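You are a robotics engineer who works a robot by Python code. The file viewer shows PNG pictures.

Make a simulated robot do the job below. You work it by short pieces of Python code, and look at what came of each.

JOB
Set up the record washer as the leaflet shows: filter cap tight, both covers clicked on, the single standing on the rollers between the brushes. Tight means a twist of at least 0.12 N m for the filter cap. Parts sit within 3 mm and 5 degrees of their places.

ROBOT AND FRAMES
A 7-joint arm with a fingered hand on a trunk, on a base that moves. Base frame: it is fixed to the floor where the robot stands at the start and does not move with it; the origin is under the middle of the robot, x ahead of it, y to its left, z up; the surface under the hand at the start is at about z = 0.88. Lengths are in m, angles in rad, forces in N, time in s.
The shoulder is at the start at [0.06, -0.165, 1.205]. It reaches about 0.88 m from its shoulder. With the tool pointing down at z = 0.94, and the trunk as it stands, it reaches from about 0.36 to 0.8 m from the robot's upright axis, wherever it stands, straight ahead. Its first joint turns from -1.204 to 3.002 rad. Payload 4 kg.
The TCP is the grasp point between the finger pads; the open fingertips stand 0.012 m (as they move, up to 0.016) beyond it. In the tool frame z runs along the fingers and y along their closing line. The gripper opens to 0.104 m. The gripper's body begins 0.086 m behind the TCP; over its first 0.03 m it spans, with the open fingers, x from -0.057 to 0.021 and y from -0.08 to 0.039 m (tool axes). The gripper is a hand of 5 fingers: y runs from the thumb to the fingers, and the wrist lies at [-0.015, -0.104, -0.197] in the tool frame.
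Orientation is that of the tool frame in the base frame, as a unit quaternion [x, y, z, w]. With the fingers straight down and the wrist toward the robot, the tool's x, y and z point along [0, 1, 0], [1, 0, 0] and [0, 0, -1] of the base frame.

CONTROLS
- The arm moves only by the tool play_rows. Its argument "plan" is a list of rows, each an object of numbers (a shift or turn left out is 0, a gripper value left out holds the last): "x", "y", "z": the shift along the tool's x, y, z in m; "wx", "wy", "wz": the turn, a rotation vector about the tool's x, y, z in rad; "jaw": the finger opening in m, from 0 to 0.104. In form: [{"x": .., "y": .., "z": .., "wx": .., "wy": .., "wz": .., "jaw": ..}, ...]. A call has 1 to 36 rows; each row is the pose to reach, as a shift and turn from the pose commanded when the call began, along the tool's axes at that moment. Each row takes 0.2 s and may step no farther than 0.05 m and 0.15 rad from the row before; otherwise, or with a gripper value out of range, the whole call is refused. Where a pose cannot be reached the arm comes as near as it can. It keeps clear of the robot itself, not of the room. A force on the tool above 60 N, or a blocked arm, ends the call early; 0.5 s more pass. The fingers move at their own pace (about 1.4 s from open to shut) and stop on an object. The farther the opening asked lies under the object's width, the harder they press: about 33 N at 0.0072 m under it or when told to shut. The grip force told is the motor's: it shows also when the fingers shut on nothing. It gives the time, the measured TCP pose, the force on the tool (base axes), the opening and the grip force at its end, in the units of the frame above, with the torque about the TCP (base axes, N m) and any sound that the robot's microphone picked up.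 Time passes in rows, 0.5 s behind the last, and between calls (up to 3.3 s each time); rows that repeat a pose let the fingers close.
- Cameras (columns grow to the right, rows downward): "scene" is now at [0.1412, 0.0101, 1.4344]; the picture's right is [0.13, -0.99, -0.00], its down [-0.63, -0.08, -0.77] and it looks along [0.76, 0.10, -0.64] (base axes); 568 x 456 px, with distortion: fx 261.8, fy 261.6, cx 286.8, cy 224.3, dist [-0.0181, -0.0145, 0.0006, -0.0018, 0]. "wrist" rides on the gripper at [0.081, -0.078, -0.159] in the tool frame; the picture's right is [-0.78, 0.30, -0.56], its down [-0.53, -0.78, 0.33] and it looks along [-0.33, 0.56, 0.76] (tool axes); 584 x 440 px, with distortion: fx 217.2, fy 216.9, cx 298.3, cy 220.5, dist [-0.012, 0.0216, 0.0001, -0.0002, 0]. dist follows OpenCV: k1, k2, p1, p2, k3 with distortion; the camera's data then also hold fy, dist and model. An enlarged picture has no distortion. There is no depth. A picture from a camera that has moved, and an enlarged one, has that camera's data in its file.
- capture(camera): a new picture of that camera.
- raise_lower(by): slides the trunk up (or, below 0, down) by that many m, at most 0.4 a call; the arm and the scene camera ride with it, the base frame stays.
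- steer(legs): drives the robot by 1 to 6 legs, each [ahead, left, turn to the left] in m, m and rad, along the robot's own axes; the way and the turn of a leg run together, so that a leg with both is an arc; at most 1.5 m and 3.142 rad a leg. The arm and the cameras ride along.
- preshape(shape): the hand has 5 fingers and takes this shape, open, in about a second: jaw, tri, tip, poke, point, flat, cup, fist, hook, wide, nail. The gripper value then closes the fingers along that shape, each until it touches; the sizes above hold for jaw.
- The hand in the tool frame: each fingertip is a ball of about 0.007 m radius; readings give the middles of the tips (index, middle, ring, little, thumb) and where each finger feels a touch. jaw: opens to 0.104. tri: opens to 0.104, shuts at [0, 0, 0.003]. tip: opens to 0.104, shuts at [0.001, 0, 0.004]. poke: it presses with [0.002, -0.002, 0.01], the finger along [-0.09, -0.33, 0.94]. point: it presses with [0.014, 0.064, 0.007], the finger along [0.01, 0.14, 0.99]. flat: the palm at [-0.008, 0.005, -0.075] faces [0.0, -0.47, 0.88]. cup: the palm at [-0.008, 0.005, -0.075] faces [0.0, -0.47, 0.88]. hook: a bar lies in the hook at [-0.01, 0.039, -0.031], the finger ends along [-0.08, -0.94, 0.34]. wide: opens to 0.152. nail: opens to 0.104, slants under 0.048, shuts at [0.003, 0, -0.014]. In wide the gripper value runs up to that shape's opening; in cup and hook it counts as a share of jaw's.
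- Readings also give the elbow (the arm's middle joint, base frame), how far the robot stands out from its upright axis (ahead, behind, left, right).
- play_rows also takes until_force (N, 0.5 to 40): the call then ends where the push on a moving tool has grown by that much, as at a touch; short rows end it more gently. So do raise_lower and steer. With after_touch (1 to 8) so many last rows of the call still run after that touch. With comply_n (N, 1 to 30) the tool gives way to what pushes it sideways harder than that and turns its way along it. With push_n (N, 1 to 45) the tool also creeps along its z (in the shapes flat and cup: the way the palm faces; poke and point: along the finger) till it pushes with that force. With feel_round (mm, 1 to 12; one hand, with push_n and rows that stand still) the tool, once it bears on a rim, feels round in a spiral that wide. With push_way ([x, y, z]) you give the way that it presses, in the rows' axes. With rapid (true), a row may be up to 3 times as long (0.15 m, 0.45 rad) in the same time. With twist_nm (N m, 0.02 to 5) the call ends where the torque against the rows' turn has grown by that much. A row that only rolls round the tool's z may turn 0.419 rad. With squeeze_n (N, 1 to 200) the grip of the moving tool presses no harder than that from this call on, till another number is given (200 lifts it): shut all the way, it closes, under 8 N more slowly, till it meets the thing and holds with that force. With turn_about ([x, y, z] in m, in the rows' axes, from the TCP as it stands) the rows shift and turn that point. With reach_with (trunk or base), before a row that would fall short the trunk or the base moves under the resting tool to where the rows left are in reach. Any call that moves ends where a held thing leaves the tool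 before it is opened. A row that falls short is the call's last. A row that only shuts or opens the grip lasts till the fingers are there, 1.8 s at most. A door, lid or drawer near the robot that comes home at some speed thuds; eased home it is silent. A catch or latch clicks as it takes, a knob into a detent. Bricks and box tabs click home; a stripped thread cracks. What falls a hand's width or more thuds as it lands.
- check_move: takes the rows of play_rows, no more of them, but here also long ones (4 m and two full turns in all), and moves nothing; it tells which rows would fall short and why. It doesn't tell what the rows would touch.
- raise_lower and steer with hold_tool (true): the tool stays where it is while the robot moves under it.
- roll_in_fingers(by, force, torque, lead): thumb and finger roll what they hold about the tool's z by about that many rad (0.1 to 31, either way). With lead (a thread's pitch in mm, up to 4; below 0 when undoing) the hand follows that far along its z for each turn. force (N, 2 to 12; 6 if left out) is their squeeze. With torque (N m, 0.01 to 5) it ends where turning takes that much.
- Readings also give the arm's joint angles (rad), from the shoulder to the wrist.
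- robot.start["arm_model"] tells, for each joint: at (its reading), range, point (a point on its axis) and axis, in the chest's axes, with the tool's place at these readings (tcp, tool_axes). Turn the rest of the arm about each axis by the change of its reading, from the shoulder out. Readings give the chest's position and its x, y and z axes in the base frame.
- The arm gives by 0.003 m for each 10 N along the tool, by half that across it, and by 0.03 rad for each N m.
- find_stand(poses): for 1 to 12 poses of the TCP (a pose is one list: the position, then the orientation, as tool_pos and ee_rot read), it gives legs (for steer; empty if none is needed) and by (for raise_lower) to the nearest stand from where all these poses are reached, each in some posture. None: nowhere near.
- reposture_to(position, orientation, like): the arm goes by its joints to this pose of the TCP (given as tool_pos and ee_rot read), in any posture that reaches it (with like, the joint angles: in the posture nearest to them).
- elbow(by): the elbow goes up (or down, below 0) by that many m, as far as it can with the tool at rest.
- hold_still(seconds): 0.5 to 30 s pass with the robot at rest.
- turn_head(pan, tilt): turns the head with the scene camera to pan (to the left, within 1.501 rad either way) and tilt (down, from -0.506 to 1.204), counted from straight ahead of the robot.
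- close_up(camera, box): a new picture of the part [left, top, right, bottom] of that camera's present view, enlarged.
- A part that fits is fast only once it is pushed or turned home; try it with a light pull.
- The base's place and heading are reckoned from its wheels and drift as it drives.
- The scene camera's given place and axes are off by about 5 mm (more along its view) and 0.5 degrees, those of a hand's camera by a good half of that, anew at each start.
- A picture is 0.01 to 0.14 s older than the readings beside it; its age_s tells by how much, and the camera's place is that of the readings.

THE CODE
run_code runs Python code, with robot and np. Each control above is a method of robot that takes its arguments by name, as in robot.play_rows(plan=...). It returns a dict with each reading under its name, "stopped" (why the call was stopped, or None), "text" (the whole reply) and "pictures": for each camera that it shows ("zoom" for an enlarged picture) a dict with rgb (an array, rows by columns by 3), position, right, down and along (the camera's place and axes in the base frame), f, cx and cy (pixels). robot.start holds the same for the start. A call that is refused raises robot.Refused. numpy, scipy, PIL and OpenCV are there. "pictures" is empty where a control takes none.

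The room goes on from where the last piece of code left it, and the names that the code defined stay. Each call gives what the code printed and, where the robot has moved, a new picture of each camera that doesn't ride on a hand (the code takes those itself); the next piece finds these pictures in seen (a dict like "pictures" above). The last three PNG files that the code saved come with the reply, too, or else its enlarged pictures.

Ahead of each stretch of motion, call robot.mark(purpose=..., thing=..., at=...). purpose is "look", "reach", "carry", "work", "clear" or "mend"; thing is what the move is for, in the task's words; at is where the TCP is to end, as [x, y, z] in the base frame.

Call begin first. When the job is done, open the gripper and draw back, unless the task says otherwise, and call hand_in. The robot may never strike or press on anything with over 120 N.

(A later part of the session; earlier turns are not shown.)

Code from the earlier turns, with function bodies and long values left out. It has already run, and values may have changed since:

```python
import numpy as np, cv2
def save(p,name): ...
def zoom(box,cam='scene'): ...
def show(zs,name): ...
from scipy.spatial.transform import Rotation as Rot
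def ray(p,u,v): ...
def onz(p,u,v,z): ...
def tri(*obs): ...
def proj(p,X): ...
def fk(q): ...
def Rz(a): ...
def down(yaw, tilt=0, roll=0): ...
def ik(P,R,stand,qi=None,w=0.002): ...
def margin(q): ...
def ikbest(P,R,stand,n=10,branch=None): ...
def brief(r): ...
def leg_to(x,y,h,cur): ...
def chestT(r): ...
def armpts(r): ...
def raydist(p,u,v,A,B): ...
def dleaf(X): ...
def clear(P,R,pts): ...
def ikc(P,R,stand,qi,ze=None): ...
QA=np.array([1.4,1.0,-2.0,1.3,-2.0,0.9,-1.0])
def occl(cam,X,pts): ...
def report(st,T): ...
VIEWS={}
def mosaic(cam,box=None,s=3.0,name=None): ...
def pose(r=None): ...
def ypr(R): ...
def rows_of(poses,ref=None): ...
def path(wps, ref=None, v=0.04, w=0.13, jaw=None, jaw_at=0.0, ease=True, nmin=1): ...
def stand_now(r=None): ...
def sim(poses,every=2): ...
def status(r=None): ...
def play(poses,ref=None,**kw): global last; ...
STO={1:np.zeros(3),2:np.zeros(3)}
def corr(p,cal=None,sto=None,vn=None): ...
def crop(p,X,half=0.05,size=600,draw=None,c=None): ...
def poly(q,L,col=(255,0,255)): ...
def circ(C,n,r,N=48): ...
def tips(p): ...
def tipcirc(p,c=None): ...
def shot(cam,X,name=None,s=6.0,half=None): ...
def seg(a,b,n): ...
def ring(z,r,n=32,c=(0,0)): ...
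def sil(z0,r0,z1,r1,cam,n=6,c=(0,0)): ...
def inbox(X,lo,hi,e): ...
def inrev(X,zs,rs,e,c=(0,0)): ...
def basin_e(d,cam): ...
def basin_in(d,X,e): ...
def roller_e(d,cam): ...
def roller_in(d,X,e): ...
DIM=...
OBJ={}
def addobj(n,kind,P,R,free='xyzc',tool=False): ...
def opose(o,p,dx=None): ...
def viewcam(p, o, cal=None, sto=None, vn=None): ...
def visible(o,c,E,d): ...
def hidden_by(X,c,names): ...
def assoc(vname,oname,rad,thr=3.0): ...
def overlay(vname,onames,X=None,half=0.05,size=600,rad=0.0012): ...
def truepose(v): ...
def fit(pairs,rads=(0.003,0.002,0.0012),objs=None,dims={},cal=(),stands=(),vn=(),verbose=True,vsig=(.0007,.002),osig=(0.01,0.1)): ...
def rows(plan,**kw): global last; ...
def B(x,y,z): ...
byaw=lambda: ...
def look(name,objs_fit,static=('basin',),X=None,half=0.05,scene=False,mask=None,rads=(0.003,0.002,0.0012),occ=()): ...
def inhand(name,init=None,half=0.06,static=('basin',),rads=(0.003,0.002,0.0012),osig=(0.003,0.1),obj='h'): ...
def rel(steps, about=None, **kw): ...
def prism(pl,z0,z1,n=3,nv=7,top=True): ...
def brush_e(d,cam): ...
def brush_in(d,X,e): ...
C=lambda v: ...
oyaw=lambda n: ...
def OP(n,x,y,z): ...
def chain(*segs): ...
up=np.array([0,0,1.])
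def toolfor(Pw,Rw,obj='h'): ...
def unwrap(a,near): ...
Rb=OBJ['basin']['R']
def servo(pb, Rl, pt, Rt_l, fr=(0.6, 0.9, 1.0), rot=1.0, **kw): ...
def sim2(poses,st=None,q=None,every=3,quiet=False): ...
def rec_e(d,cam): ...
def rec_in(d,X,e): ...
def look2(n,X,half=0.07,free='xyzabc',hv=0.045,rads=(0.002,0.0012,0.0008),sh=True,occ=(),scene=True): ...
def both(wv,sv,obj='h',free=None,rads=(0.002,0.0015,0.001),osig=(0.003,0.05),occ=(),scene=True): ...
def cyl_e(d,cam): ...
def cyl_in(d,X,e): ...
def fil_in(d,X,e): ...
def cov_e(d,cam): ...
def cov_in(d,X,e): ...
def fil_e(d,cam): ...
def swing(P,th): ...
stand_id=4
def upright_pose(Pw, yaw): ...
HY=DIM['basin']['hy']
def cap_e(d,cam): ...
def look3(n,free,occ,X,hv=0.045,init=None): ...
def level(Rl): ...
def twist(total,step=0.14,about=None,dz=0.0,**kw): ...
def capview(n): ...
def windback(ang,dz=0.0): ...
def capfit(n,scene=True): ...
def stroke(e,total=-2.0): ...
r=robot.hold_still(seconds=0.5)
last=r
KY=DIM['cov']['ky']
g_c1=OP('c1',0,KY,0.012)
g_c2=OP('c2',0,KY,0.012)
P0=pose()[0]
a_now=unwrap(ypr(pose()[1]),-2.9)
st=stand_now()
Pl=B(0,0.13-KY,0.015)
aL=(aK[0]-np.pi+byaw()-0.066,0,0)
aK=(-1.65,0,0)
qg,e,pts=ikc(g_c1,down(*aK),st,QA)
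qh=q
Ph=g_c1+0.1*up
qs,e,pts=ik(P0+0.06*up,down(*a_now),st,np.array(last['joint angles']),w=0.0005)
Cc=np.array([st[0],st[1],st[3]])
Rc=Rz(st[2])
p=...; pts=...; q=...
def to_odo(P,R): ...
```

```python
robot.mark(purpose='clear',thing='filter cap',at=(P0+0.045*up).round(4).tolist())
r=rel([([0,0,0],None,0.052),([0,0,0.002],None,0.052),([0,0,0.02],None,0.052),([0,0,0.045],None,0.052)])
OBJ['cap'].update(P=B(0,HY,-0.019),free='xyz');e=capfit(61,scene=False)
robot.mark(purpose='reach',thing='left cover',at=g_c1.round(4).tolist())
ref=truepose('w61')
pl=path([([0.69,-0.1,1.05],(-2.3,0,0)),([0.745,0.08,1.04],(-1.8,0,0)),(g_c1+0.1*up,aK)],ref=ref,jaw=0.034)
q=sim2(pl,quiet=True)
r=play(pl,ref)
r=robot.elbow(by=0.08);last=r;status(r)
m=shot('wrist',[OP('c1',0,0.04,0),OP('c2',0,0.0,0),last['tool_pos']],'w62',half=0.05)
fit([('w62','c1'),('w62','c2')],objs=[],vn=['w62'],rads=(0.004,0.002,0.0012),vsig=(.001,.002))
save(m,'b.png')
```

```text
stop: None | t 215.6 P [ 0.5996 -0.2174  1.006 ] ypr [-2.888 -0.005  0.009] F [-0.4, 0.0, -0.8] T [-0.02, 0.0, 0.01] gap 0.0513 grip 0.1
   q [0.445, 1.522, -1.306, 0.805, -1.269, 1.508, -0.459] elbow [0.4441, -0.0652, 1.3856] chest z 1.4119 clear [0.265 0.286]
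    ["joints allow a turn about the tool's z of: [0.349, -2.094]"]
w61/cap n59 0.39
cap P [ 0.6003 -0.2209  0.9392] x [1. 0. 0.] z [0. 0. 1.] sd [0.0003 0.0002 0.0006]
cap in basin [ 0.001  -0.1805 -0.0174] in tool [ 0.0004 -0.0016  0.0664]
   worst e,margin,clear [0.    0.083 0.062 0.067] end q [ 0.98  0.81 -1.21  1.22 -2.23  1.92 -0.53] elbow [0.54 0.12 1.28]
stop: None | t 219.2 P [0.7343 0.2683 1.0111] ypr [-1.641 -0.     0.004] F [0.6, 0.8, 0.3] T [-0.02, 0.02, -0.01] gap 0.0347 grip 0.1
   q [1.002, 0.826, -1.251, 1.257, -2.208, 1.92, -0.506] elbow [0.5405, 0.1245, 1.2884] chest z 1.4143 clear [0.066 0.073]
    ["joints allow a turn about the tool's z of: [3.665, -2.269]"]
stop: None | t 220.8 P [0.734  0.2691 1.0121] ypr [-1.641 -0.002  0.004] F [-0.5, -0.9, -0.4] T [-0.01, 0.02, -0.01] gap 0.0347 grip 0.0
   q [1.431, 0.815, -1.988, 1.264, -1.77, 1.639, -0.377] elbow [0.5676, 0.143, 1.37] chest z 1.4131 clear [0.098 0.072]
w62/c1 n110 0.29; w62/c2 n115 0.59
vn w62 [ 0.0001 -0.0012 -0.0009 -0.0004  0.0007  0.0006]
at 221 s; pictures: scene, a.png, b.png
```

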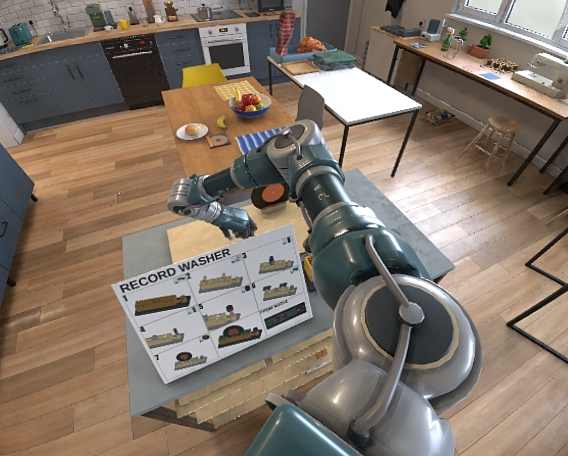

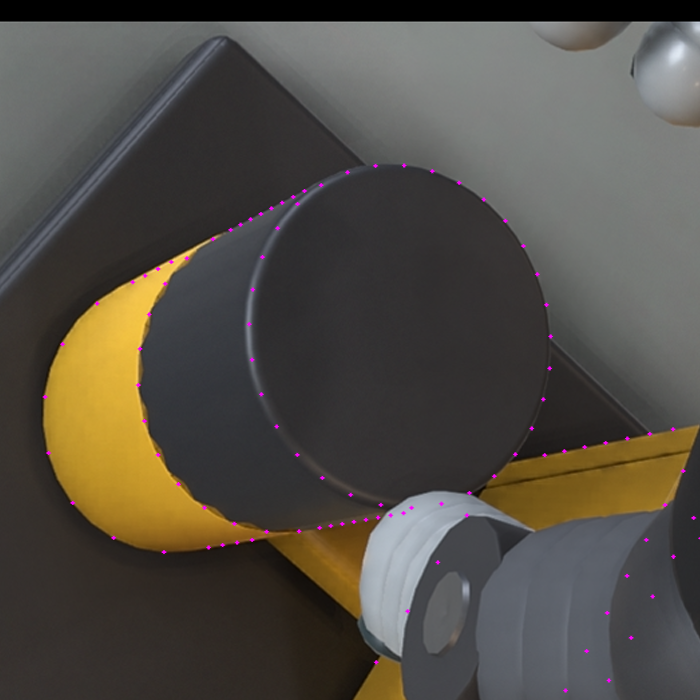

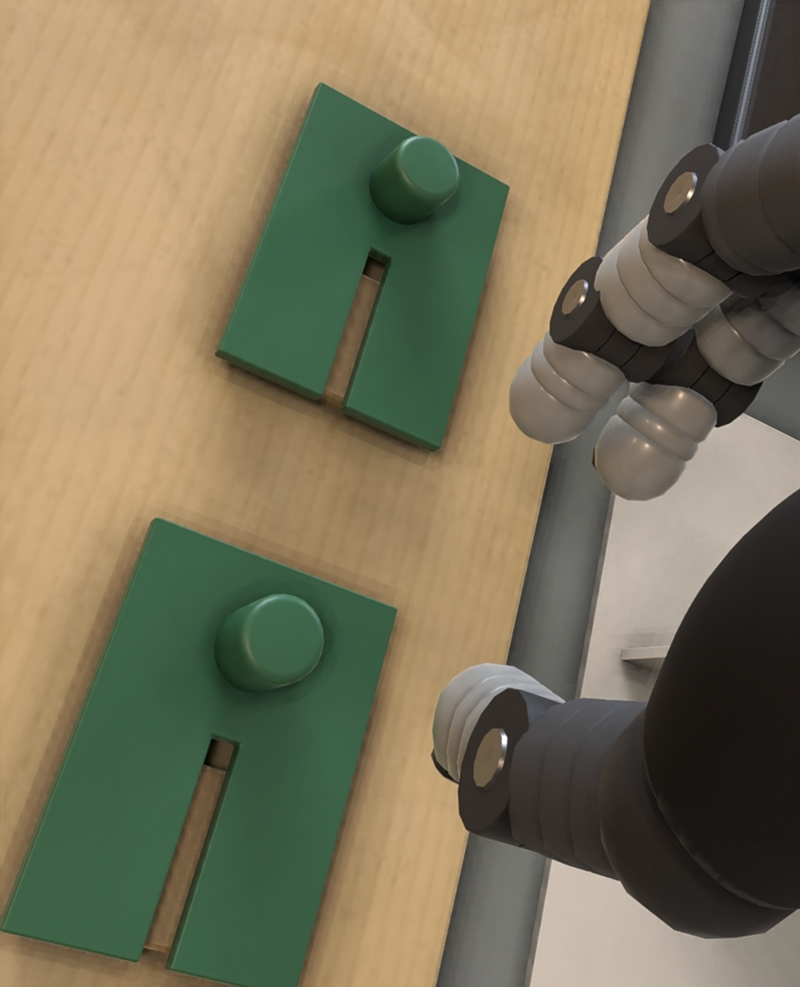

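```python
fit([('w1','c1'),('w3c','c1'),('w3','c2'),('w4','c2'),('w62','c1'),('w62','c2'),('w35','c1'),('w35','c2')],dims={'cov':'w l sl sw ky kr kh'},vn=['w62','w35'],rads=(0.0012,0.0008))
KY=DIM['cov']['ky'];g_c1=OP('c1',0,KY,0.0125)
ref=truepose('w62');Rk=down(*aK)
tg=g_c1-Rk@[-0.0003,0.0,0]
pl=path([(tg+0.04*up,aK),(tg+0.018*up,aK)],ref=ref,v=0.035,jaw=0.032)
r=play(pl,ref)
m=shot('wrist',[OP('c1',0,0.05,0),OP('c1',0,0.0,0),last['tool_pos']],'w63',half=0.04)
fit([('w63','c1')],objs=[],vn=['w63'],rads=(0.003,0.002,0.0012),vsig=(.001,.002))
Pt,Rt=truepose('w63');e=Rt.T@(g_c1-Pt);print('grip pt in tool',e)
dw=Rt@(e-[-0.0003,0,0.0005])
r=rel([(dw*0.6,),(dw*0.9,),(dw,)],until_force=2)
m=shot('wrist',[OP('c1',0,0.05,0),OP('c1',0,0.0,0),last['tool_pos']],'w64',half=0.04)
fit([('w64','c1')],objs=[],vn=['w64'],rads=(0.003,0.002,0.0012),vsig=(.001,.002))
Pt,Rt=truepose('w64');e=Rt.T@(g_c1-Pt);print('grip pt in tool',e,r['fingertips'])
show([overlay('w64',['c1'],OP('c1',0,0.03,0),0.06,800)],'a.png')
```

```text
w1/c1 n116 0.75; w3c/c1 n117 0.46; w3/c2 n115 0.44; w4/c2 n115 0.44; w62/c1 n110 0.28; w62/c2 n116 0.41; w35/c1 n83 0.24; w35/c2 n98 0.36
c1 P [0.7375 0.2452 0.8985] x [0.998 0.065 0.   ] z [0. 0. 1.] sd [0.0001 0.0002 0.0002 0.002 ]
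c2 P [0.7456 0.1256 0.8986] x [0.998 0.066 0.   ] z [0. 0. 1.] sd [0.0001 0.0004 0.0004 0.0019]
cov {'w': 28.9, 'l': 79.4, 't': 3.0, 'sl': 41.6, 'sw': 3.1, 'ky': 18.5, 'kr': 8.9, 'kh': 15.2}
vn w62 [ 0.     -0.001  -0.0007 -0.0004  0.0002  0.0013]
vn w35 [-0.0003 -0.0001  0.      0.0002  0.0003 -0.0001]
stop: None | t 222.7 P [0.7349 0.2684 0.9283] ypr [-1.643  0.004 -0.002] F [0.2, 0.0, 0.6] T [-0.01, -0.02, 0.01] gap 0.033 grip 0.0
   q [1.257, 0.691, -1.988, 1.025, -1.78, 1.499, -0.422] elbow [0.5596, 0.179, 1.3214] chest z 1.4131 clear [0.047 0.091]
    ["joints allow a turn about the tool's z of: [0.873, -2.967]"]
w63/c1 n108 0.31
vn w63 [-0.0007  0.0012  0.0006  0.0005  0.0005  0.0005]
grip pt in tool [0.002  0.0008 0.0179]
stop: None | t 224.0 P [0.7386 0.2671 0.9109] ypr [-1.643  0.004 -0.002] F [0.6, -0.5, -0.4] T [0.03, 0.0, 0.01] gap 0.033 grip 0.0
   q [1.216, 0.656, -1.984, 0.949, -1.777, 1.466, -0.449] elbow [0.5595, 0.1864, 1.306] chest z 1.4131 clear [0.034 0.099]
    ["joints allow a turn about the tool's z of: [0.698, -3.142]"]
w64/c1 n109 0.29
vn w64 [-0.0008  0.0007 -0.0002  0.0004  0.0004  0.0005]
grip pt in tool [-0.0017 -0.0007 -0.0003] [[0.0077, 0.0233, 0.0042], [-0.0096, 0.0232, 0.0041], [-0.0242, -0.0064, -0.0549], [-0.0358, -0.0084, -0.0617], [-0.0003, -0.0239, 0.0045]]
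at 224 s; pictures: scene, a.png
```

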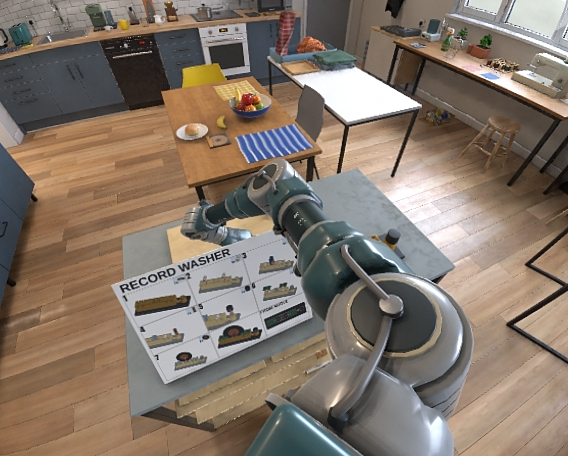

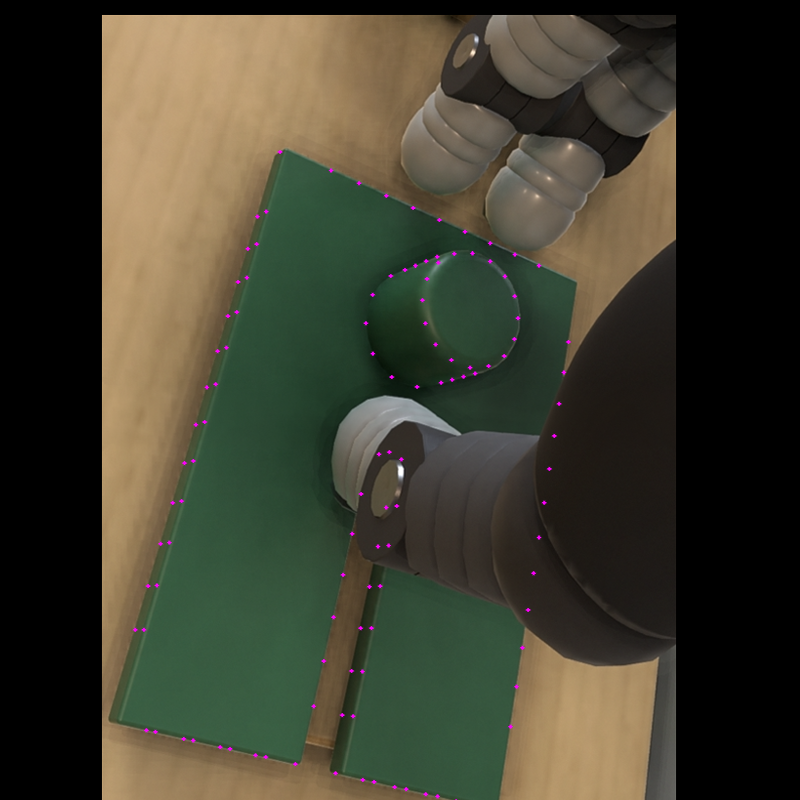

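```python
r=rows([dict(jaw=0.0)],squeeze_n=12);print(r['fingertips'])
addobj('h','cov',Rt.T@(OBJ['c1']['P']-Pt),Rt.T@OBJ['c1']['R'],free='xyzabc',tool=True);print(OBJ['h']['P'],OBJ['h']['R'][:,0])
m=shot('wrist',[OP('c1',0,0.05,0),OP('c1',0,0.0,0),last['tool_pos']],'w65',half=0.04)
fit([('w65','h'),],rads=(0.002,0.0012,0.0008),osig=(0.001,0.02))
show([overlay('w65',['h'],OP('c1',0,0.03,0),0.06,700)],'a.png')
RL=Rb@Rz(np.pi)
Ph,Rh=toolfor(B(0,0.1297,0.003+0.02),RL);aH=unwrap(ypr(Rh),-4.8);print(Ph,aH)
ref=(Pt,Rt);P0=Pt
pl=path([(P0+0.05*up,aK),([0.755,0.11,1.01],(-2.1,0,0)),([0.715,-0.03,1.035],(-3.5,0,0)),([0.64,0.0,1.03],(aH[0]+0.15,0,0)),(Ph+[0.004,-0.015,0.008],aH),(Ph,aH)],ref=ref)
print(len(pl));q=sim2(pl,every=2)
# cover corners against leaflet and brushes
for i,(P,R,j) in enumerate(pl):
    X=(np.array([[-.029,0,-.01],[.029,0,-.01],[-.029,.08,-.01],[.029,.08,-.01]])@OBJ['h']['R'].T+OBJ['h']['P'])@R.T+P
    Xb=(X-OBJ['basin']['P'])@Rb
    if i>16: print(i,'leaf %.3f'%dleaf(X).min(),'low z %.3f'%Xb[:,2].min(),'y',Xb[:,1].min().round(3),'x',Xb[:,0].min().round(3))
```

```text
stop: None | t 225.5 P [0.7388 0.2672 0.911 ] ypr [-1.643  0.004 -0.002] F [0.0, -0.9, -0.9] T [-0.01, 0.0, 0.0] gap 0.0108 grip 7.3
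   q [1.216, 0.656, -1.986, 0.949, -1.777, 1.466, -0.449] elbow [0.5595, 0.1864, 1.306] chest z 1.413 clear [0.034 0.099]
    ['mean force: [0.01, 0.05, 0.16]', 'touch: [[0.0043, 0.0047, 0.0037], [-0.0067, 0.0072, 0.004], -, -, [-0.001, -0.0089, 0.0025]]', "joints allow a turn about the tool's z of: [0.698, -3.142]"]
[[0.0091, 0.0089, 0.0039], [-0.0091, 0.0132, 0.0038], [-0.0245, -0.0071, -0.0558], [-0.0358, -0.0084, -0.0617], [-0.0003, -0.014, 0.0025]]
[0.0009 0.0176 0.0123] [ 0.9898 -0.1421 -0.0028]
w65/h n101 0.29
h P [0.0002 0.0176 0.0121] x [ 0.988 -0.155 -0.006] z [-0.006 -0.002 -1.   ] sd [0.0002 0.0001 0.0004 0.009  0.0082 0.0044]
[0.5919 0.0719 0.9918] (np.float64(-4.851709773311695), np.float64(-0.0018352254357802966), np.float64(-0.006200793777490499))
30
0 [0.738 0.263 0.93 ] e0.0000 [ 1.25  0.69 -1.98  1.01 -1.77  1.49 -0.44] [0.56 0.18 1.32] m0.52 [0.048 0.094]
2 [0.743 0.225 0.986] e0.0000 [ 1.35  0.85 -1.98  1.15 -1.75  1.58 -0.41] [0.56 0.13 1.36] m0.42 [0.089 0.09 ]
4 [0.752 0.148 1.003] e0.0000 [ 1.36  0.97 -1.96  1.09 -1.69  1.61 -0.41] [0.55 0.09 1.36] m0.40 [0.106 0.087]
6 [0.755 0.091 1.014] e0.0000 [ 1.35  1.03 -1.93  0.95 -1.59  1.65 -0.39] [0.55 0.07 1.36] m0.36 [0.115 0.09 ]
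8 [0.751 0.052 1.021] e0.0000 [ 1.31  1.06 -1.9   0.81 -1.48  1.7  -0.33] [0.54 0.06 1.36] m0.31 [0.124 0.1  ]
10 [0.744 0.019 1.027] e0.0000 [ 1.27  1.06 -1.87  0.64 -1.37  1.75 -0.28] [0.54 0.06 1.35] m0.26 [0.133 0.114]
12 [ 0.735 -0.007  1.031] e0.0000 [ 1.21  1.05 -1.83  0.46 -1.26  1.8  -0.21] [0.54 0.06 1.34] m0.20 [0.137 0.122]
14 [ 0.726 -0.023  1.034] e0.0000 [ 1.15  1.03 -1.77  0.27 -1.16  1.86 -0.13] [0.54 0.06 1.33] m0.14 [0.134 0.127]
16 [ 0.715 -0.03   1.035] e0.0000 [ 1.1   1.07 -1.7   0.25 -1.05  1.88  0.06] [0.53 0.05 1.33] m0.13 [0.143 0.127]
18 [ 0.705 -0.029  1.035] e0.0000 [ 1.06  1.2  -1.64  0.43 -0.92  1.8   0.34] [0.51 0.01 1.34] m0.21 [0.175 0.125]
20 [ 0.694 -0.026  1.034] e0.0000 [ 1.01  1.33 -1.61  0.63 -0.77  1.66  0.6 ] [ 0.49 -0.02  1.36] m0.35 [0.206 0.124]
22 [ 0.681 -0.02   1.034] e0.0000 [ 0.96  1.47 -1.62  0.85 -0.62  1.46  0.82] [ 0.46 -0.05  1.38] m0.54 [0.232 0.117]
24 [ 0.662 -0.011  1.032] e0.0000 [ 0.91  1.61 -1.64  1.09 -0.49  1.22  1.  ] [ 0.43 -0.08  1.41] m0.79 [0.237 0.103]
26 [0.627 0.011 1.025] e0.0000 [ 0.87  1.75 -1.69  1.39 -0.37  0.9   1.14] [ 0.4  -0.1   1.44] m0.81 [0.211 0.073]
28 [0.595 0.061 0.998] e0.0000 [ 0.85  1.77 -1.75  1.62 -0.34  0.63  1.19] [ 0.4  -0.1   1.44] m0.80 [0.157 0.024]
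29 [0.592 0.072 0.992] e0.0000 [ 0.84  1.75 -1.75  1.64 -0.34  0.59  1.2 ] [ 0.4  -0.1   1.44] m0.82 [0.145 0.017]
   worst e,margin,clear [0.    0.122 0.048 0.017] end q [ 0.84  1.75 -1.75  1.64 -0.34  0.59  1.2 ] elbow [ 0.4  -0.1   1.44]
17 leaf 0.191 low z 0.056 y -0.037 x 0.089
18 leaf 0.190 low z 0.056 y -0.042 x 0.082
19 leaf 0.189 low z 0.056 y -0.046 x 0.075
20 leaf 0.187 low z 0.055 y -0.048 x 0.068
21 leaf 0.185 low z 0.055 y -0.049 x 0.06
22 leaf 0.181 low z 0.054 y -0.048 x 0.053
23 leaf 0.170 low z 0.054 y -0.045 x 0.045
24 leaf 0.158 low z 0.053 y -0.04 x 0.035
25 leaf 0.143 low z 0.052 y -0.032 x 0.023
26 leaf 0.120 low z 0.046 y -0.014 x 0.004
27 leaf 0.087 low z 0.030 y 0.017 x -0.017
28 leaf 0.067 low z 0.019 y 0.038 x -0.026
29 leaf 0.059 low z 0.013 y 0.05 x -0.029
at 225 s; pictures: scene, a.png
```

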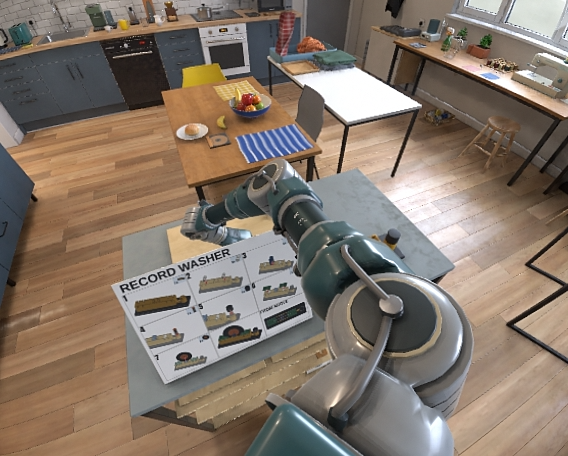

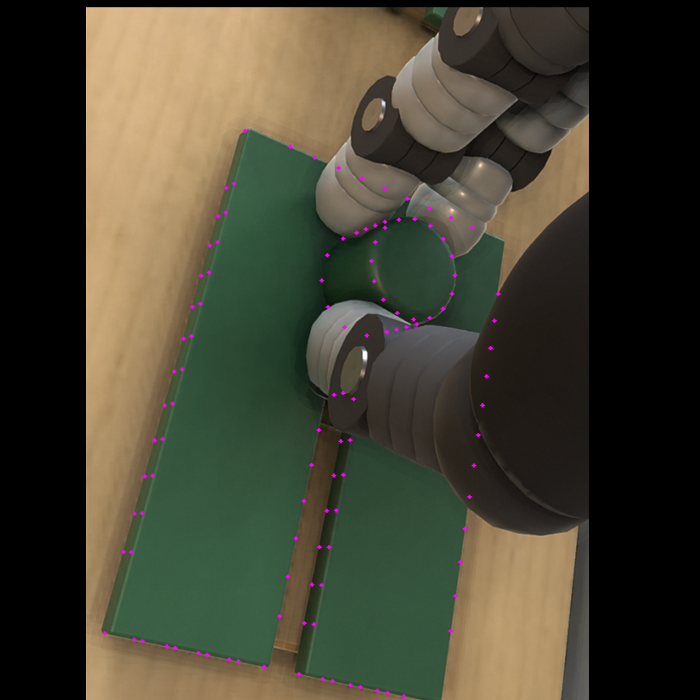

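```python
print('TR',tri((C('s1'),1072,791),(C('w1'),1346,1211),(C('w3'),1453,423),(C('s2'),719,407)),'BR',tri((C('s1'),998,1316),(C('w1'),999,1416),(C('s2'),793,771)))
Ph=Ph+[0,-0.004,-0.003]
pl=path([(P0+0.05*up,aK),([0.745,0.11,1.01],(-2.1,0,0)),([0.69,-0.025,1.035],(-3.5,0,0)),([0.63,0.0,1.03],(aH[0]+0.15,0,0)),(Ph+[0.003,-0.015,0.009],aH),(Ph,aH)],ref=ref)
q=sim2(pl,quiet=True)
robot.mark(purpose='carry',thing='left cover',at=(Ph+[0,0.004,-0.017]).round(4).tolist())
r=play(pl,ref);print(r['fingertips'])
def lookc(n,yc,scene=True,hv=0.06,occ=('r1','r2','b1','b2')):
    wv,sv='w%s'%n,'s%s'%n;occ=list(occ)
    m=shot('wrist',[B(0,yc,0),B(0,yc*0.3,0),B(0,yc*1.5,-0.03),last['tool_pos']],wv,half=0.05);m['occ']=['h']+occ
    fit([(wv,'basin')],objs=[],vn=[wv],rads=(0.003,0.002,0.0012),vsig=(.001,.002),verbose=False)
    fit([(wv,'h')],rads=(0.003,0.002,0.0012),osig=(0.001,0.03),verbose=False)
    m=shot('scene',[B(0,yc*0.5,0)],sv,half=0.09);m['occ']=['h']+occ
    out=both(wv,sv,free='xyzabc',rads=(0.002,0.0012,0.0008),occ=occ,scene=scene)
    X=B(0,yc,0.005);show([overlay(wv,['basin','tmp'],X,hv,800),overlay(sv,['basin','tmp'],X,hv,800)],'a.png');return out
pb,Rl=lookc(66,0.09,hv=0.07)
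```

```text
TR (array([0.6127, 0.1384, 1.1456]), [0.0002, 0.0006, 0.0005, 0.0011]) BR (array([0.4647, 0.126 , 0.8862]), [0.0007, 0.0003, 0.001])
   worst e,margin,clear [0.    0.237 0.048 0.02 ] end q [ 1.    1.75 -1.89  1.63 -0.39  0.61  1.23] elbow [ 0.39 -0.1   1.43]
stop: None | t 232.0 P [0.5925 0.0741 0.9899] ypr [ 1.429 -0.004 -0.006] F [-0.7, -0.4, -0.5] T [0.02, -0.01, -0.02] gap 0.0086 grip 8.2
   q [1.018, 1.761, -1.883, 1.655, -0.44, 0.59, 1.276] elbow [0.3902, -0.1018, 1.4309] chest z 1.4132 clear [0.144 0.017]
    ['touch: [[0.0054, 0.0053, 0.0044], [-0.0068, 0.0083, 0.0038], -, -, [-0.0011, -0.0087, 0.0031]]', "joints allow a turn about the tool's z of: [3.316, -4.189]"]
[[0.0084, 0.0083, 0.0047], [-0.0084, 0.0115, 0.0039], [-0.0247, -0.0042, -0.0643], [-0.0375, -0.0063, -0.0713], [-0.0003, -0.014, 0.0025]]
w66/tmp n108 0.93; w66/basin n79 0.41; s66/tmp n101 0.98; s66/basin n191 0.21
tmp P [0.595  0.0868 0.9782] x [-0.997  0.07  -0.042] z [-0.042 -0.007  0.999] sd [0.0002 0.0001 0.0004 0.0071 0.0092 0.0042]
vn w66 [ 0.001   0.0019 -0.0007  0.0006  0.0003 -0.0002]
vn s66 [ 0.     -0.0002 -0.0002  0.0006 -0.0002  0.0008]
IN BASIN [0.0007 0.1272 0.0215] x [-0.9954  0.086  -0.0419] z [-0.0426 -0.0062  0.9991] | in tool [-0.0002  0.0151  0.0109]
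at 232 s; pictures: scene, a.png
```

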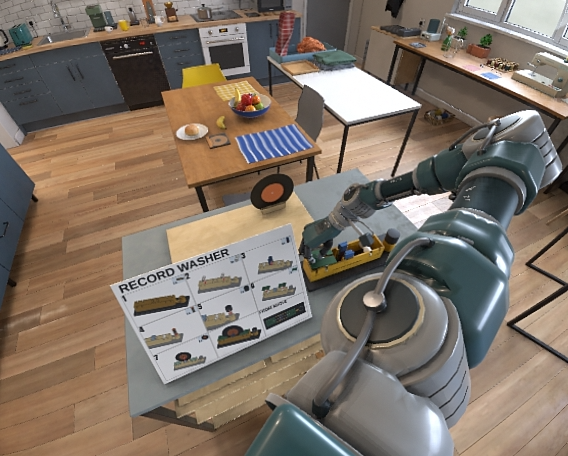

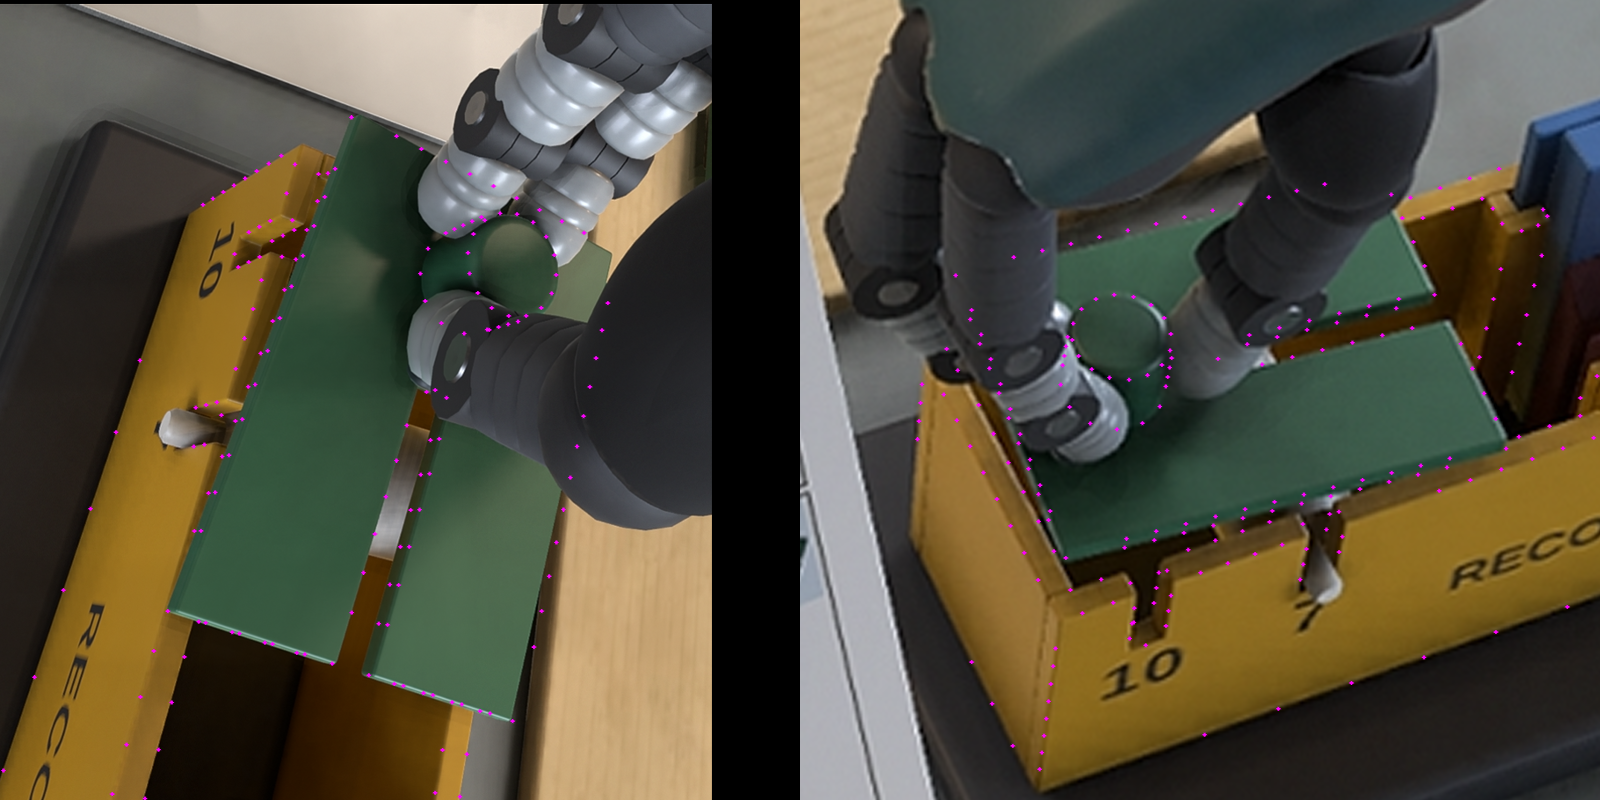

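```python
import inspect
w=robot.capture(camera='wrist')['pictures']['wrist']
s=robot.capture(camera='scene')['pictures']['scene']
from PIL import Image
Image.fromarray(w['rgb']).resize((1168,880)).save('a.png')
Image.fromarray(s['rgb']).resize((1136,912)).save('b.png')
```

```text
at 232 s; pictures: a.png, b.png
```

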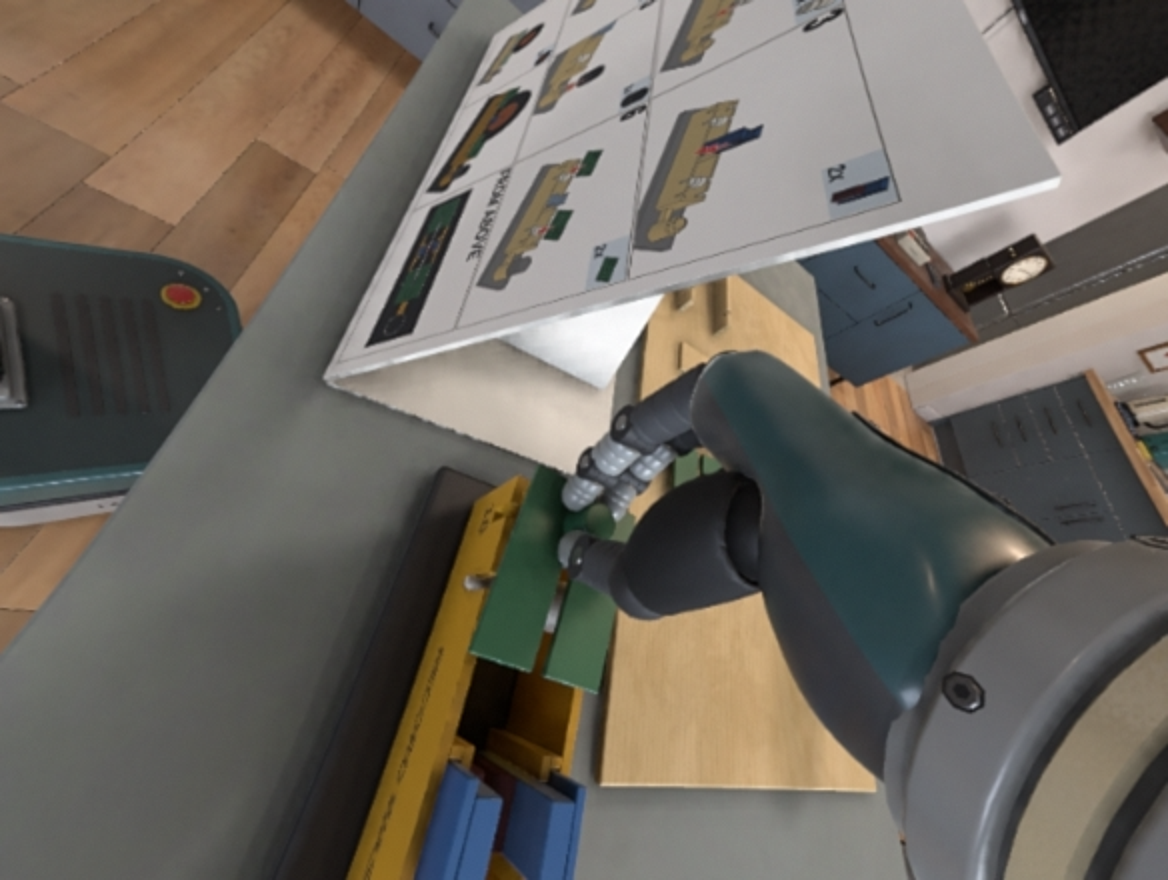

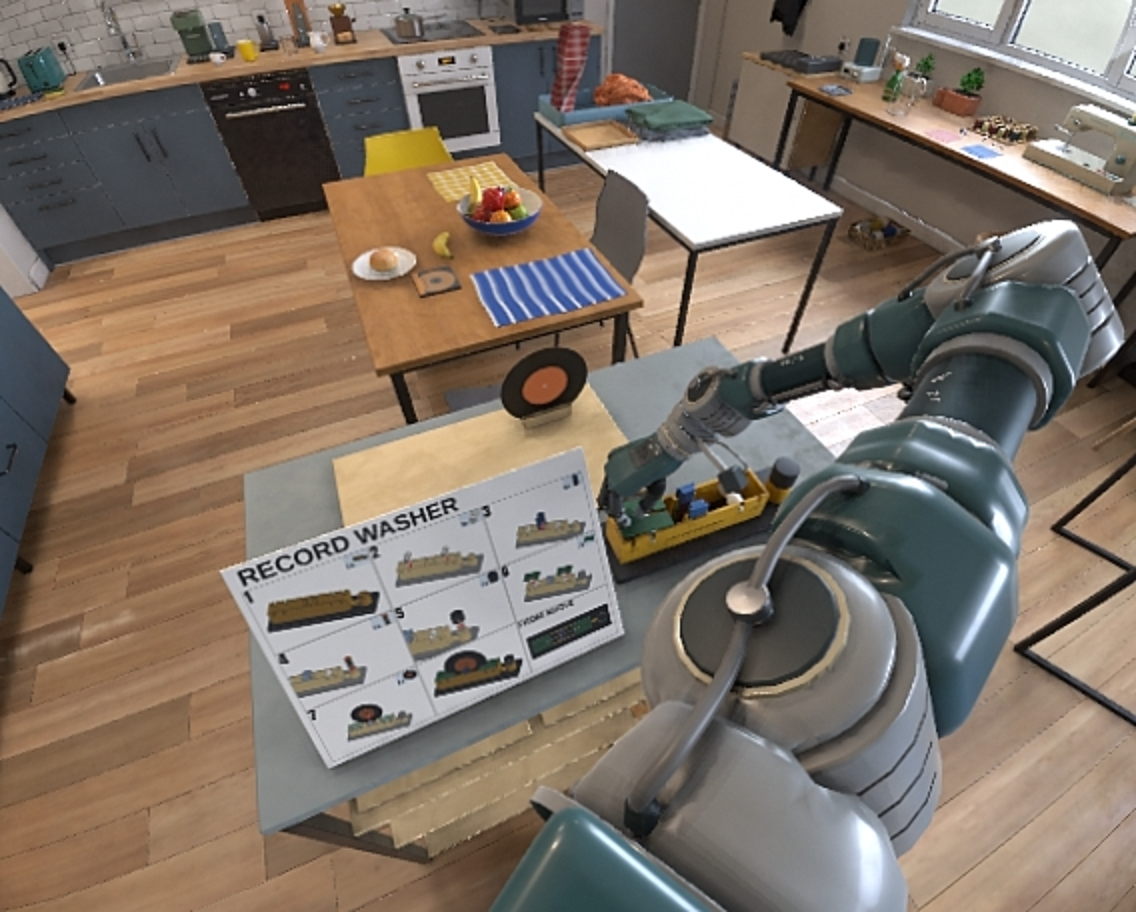

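```python
X=B(0,0.09,0.012)
a=crop(VIEWS['w66'],X,0.06,900);b=overlay('w66',['basin','tmp'],X,0.06,900)
show([a,b],'a.png')
a=crop(VIEWS['s66'],X,0.06,900);b=overlay('s66',['basin','tmp'],X,0.06,900)
show([a,b],'b.png')
print([k for k in VIEWS][-12:])
```

```text
['w59', 's59', 'w60', 's60', 'w61', 's61', 'w62', 'w63', 'w64', 'w65', 'w66', 's66']
at 232 s; pictures: a.png, b.png
```

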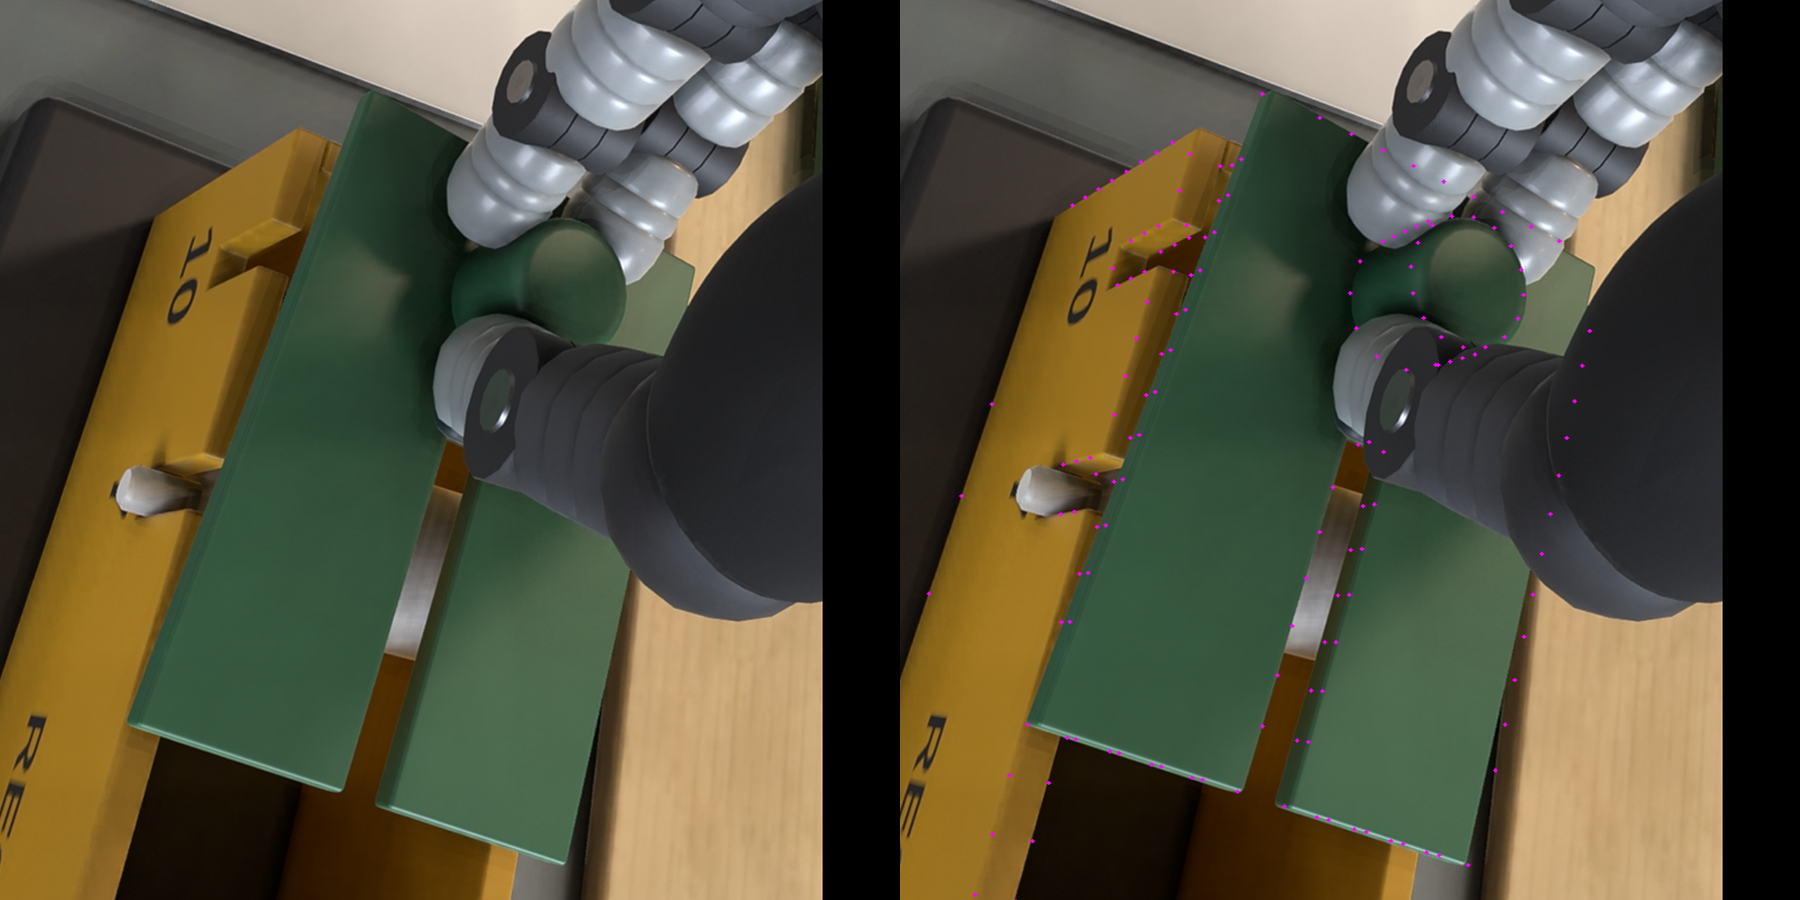

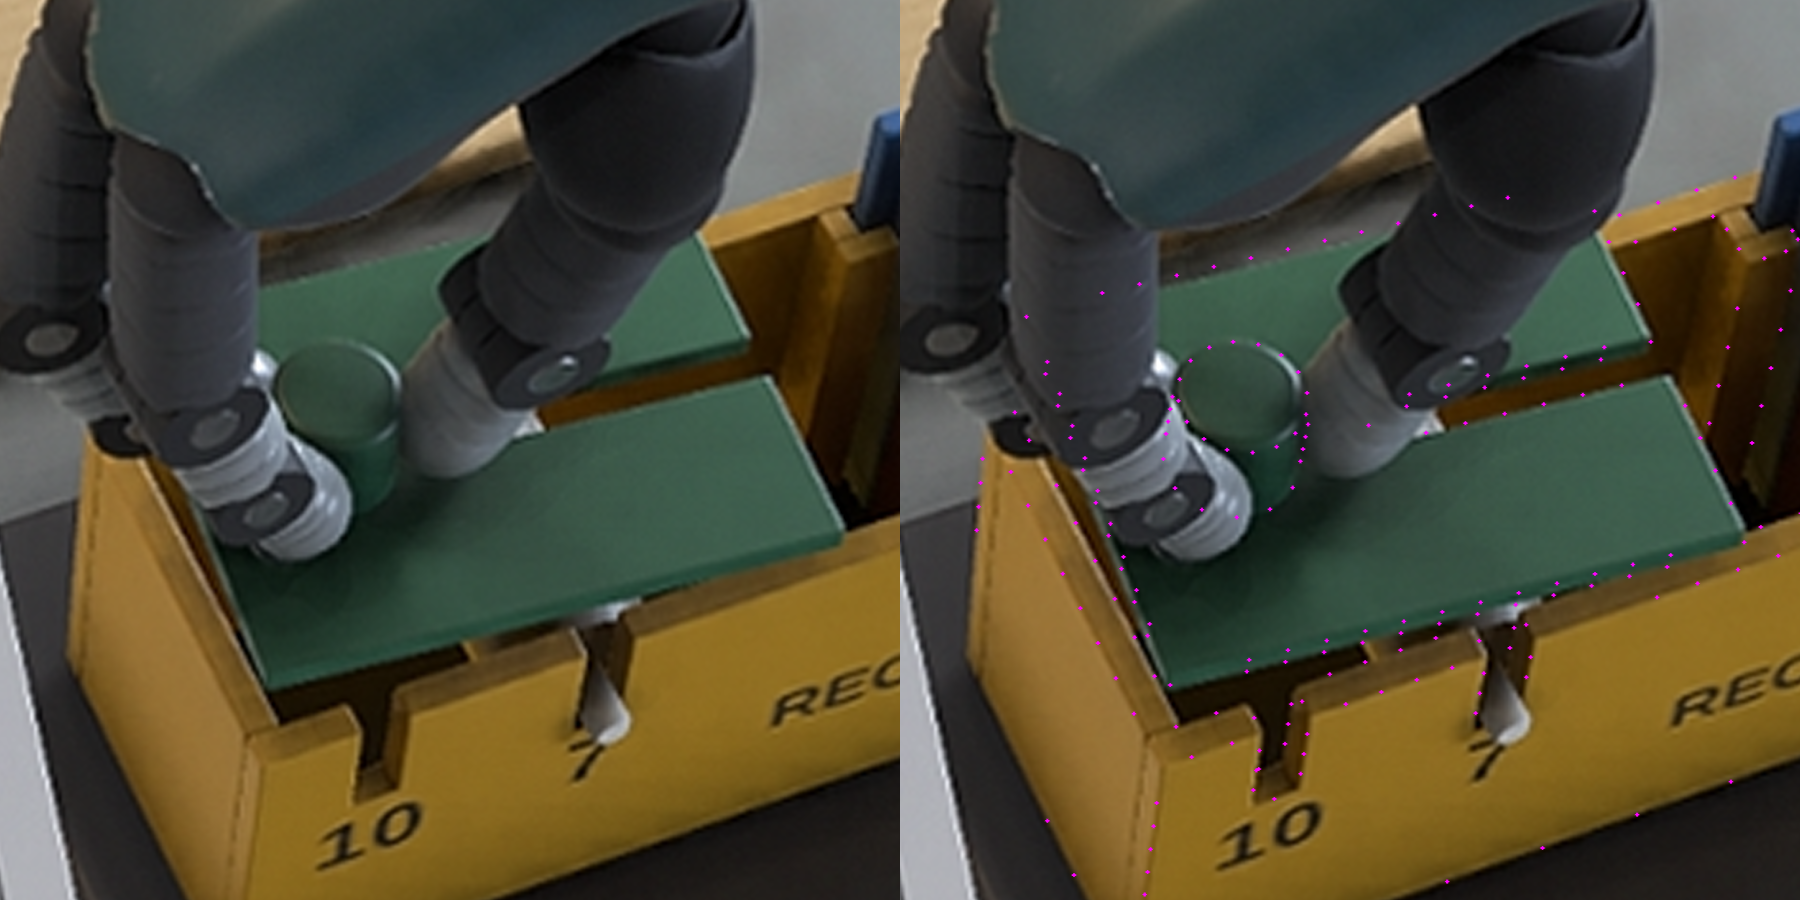

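```python
from scipy.optimize import least_squares
X=B(0,0.09,0.012)
cw=crop(VIEWS['w66'],X,0.06,900);cs=crop(VIEWS['s66'],X,0.06,900)
# local: x+ = near side (since yaw pi), y toward slot end
def cpts(d):
    w,l,t,sw,ky,kh=d
    return dict(no=(w,0,0),nob=(w,0,-t),ni=(w,l,0),nib=(w,l,-t),sn=(sw,l,0),sf=(-sw,l,0),sfb=(-sw,l,-t),fi=(-w,l,0),fo=(-w,0,0),k=(0,ky,kh))
ow=dict(no=(372,90),nob=(360,96),ni=(141,724),nib=(128,720),sn=(343,790),sf=(390,805),sfb=(377,801),fi=(565,862),fo=(695,266),k=(572,283))
os_=dict(no=(268,675),nob=(270,690),ni=(843,530),nib=(843,544),sn=(772,375),sf=(749,337),sfb=(748,351),k=(336,388))
o=OBJ['basin'];t=OBJ['tmp'];d0=np.array([DIM['cov'][k] for k in 'w l t sw ky kh'.split()])
def res(x):
    P=t['P']+x[:3];R=Rot.from_rotvec(x[3:6]).as_matrix()@t['R'];c=cpts(d0+x[6:]);r=[]
    for cam,ob,sg in((cw,ow,2.),(cs,os_,2.)):
        for k,u in ob.items(): r+=list((proj(cam,P+R@np.array(c[k]))[0]-u)/sg)
    return np.r_[r,x[6:]/0.001]
s=least_squares(res,np.zeros(12),loss='soft_l1',x_scale=[.001]*3+[.01]*3+[.001]*6);x=s.x
P=t['P']+x[:3];R=Rot.from_rotvec(x[3:6]).as_matrix()@t['R']
print(s.fun.round(1));print('dims',(d0+x[6:])*1000)
print('basin frame',o['R'].T@(P-o['P']),(o['R'].T@R).T)
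print('sd',np.sqrt(np.diag(np.linalg.inv(s.jac.T@s.jac))))
```

```text
[-0.4 -0.4 -0.1 -0.  -1.3 -0.5 -0.2  0.7 -0.2 -0.3 -0.  -0.  -0.4  0.6  0.3  0.1 -0.8  0.4  0.7 -0.3  0.3 -0.5 -1.5 -1.   0.6 -0.3 -1.1 -0.2 -2.  -0.4  0.2
 -0.4 -0.8 -0.2  0.8  2.  -0.2 -0.1  0.3  0.1  0.   0.4]
dims [28.7293 79.2947  3.3229  3.2007 18.5255 15.6189]
basin frame [0.001  0.1273 0.0205] [[-0.9961  0.0878  0.0114]
 [-0.0879 -0.9961 -0.0003]
 [ 0.0113 -0.0013  0.9999]]
sd [0.0002 0.0002 0.0004 0.0058 0.01   0.0028 0.0002 0.0002 0.0003 0.0001 0.0003 0.0005]
at 232 s; pictures: none, as the robot has not moved
```

```python
t['P']=P;t['R']=R
DIM['cov'].update(t=0.0032,kh=0.0155,sw=0.0032)
Pt,Rt=truepose('w66');h=OBJ['h'];h['P']=Rt.T@(P-Pt);h['R']=Rt.T@R
pb,Rl=both('w66','s66',free='xyzabc',rads=(0.0008,0.0006),occ=('r1','r2','b1','b2'),osig=(0.0005,0.01))
show([overlay('w66',['basin','tmp'],X,0.06,800),overlay('s66',['basin','tmp'],X,0.06,800)],'a.png')
```

```text
w66/tmp n98 0.46; w66/basin n79 0.39; s66/tmp n107 0.88; s66/basin n192 0.22
tmp P [0.5951 0.0868 0.9773] x [-0.997  0.07   0.014] z [ 0.014 -0.003  1.   ] sd [0.0002 0.0001 0.0003 0.0054 0.0058 0.0035]
vn w66 [ 0.0009  0.0019 -0.0008  0.0001  0.     -0.    ]
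vn s66 [ 0.0001 -0.0002 -0.0003  0.0007 -0.0002  0.0007]
IN BASIN [0.0008 0.1272 0.0207] x [-0.9962  0.0861  0.0144] z [ 0.0142 -0.003   0.9999] | in tool [-0.0003  0.0152  0.0117]
at 232 s; pictures: a.png
```

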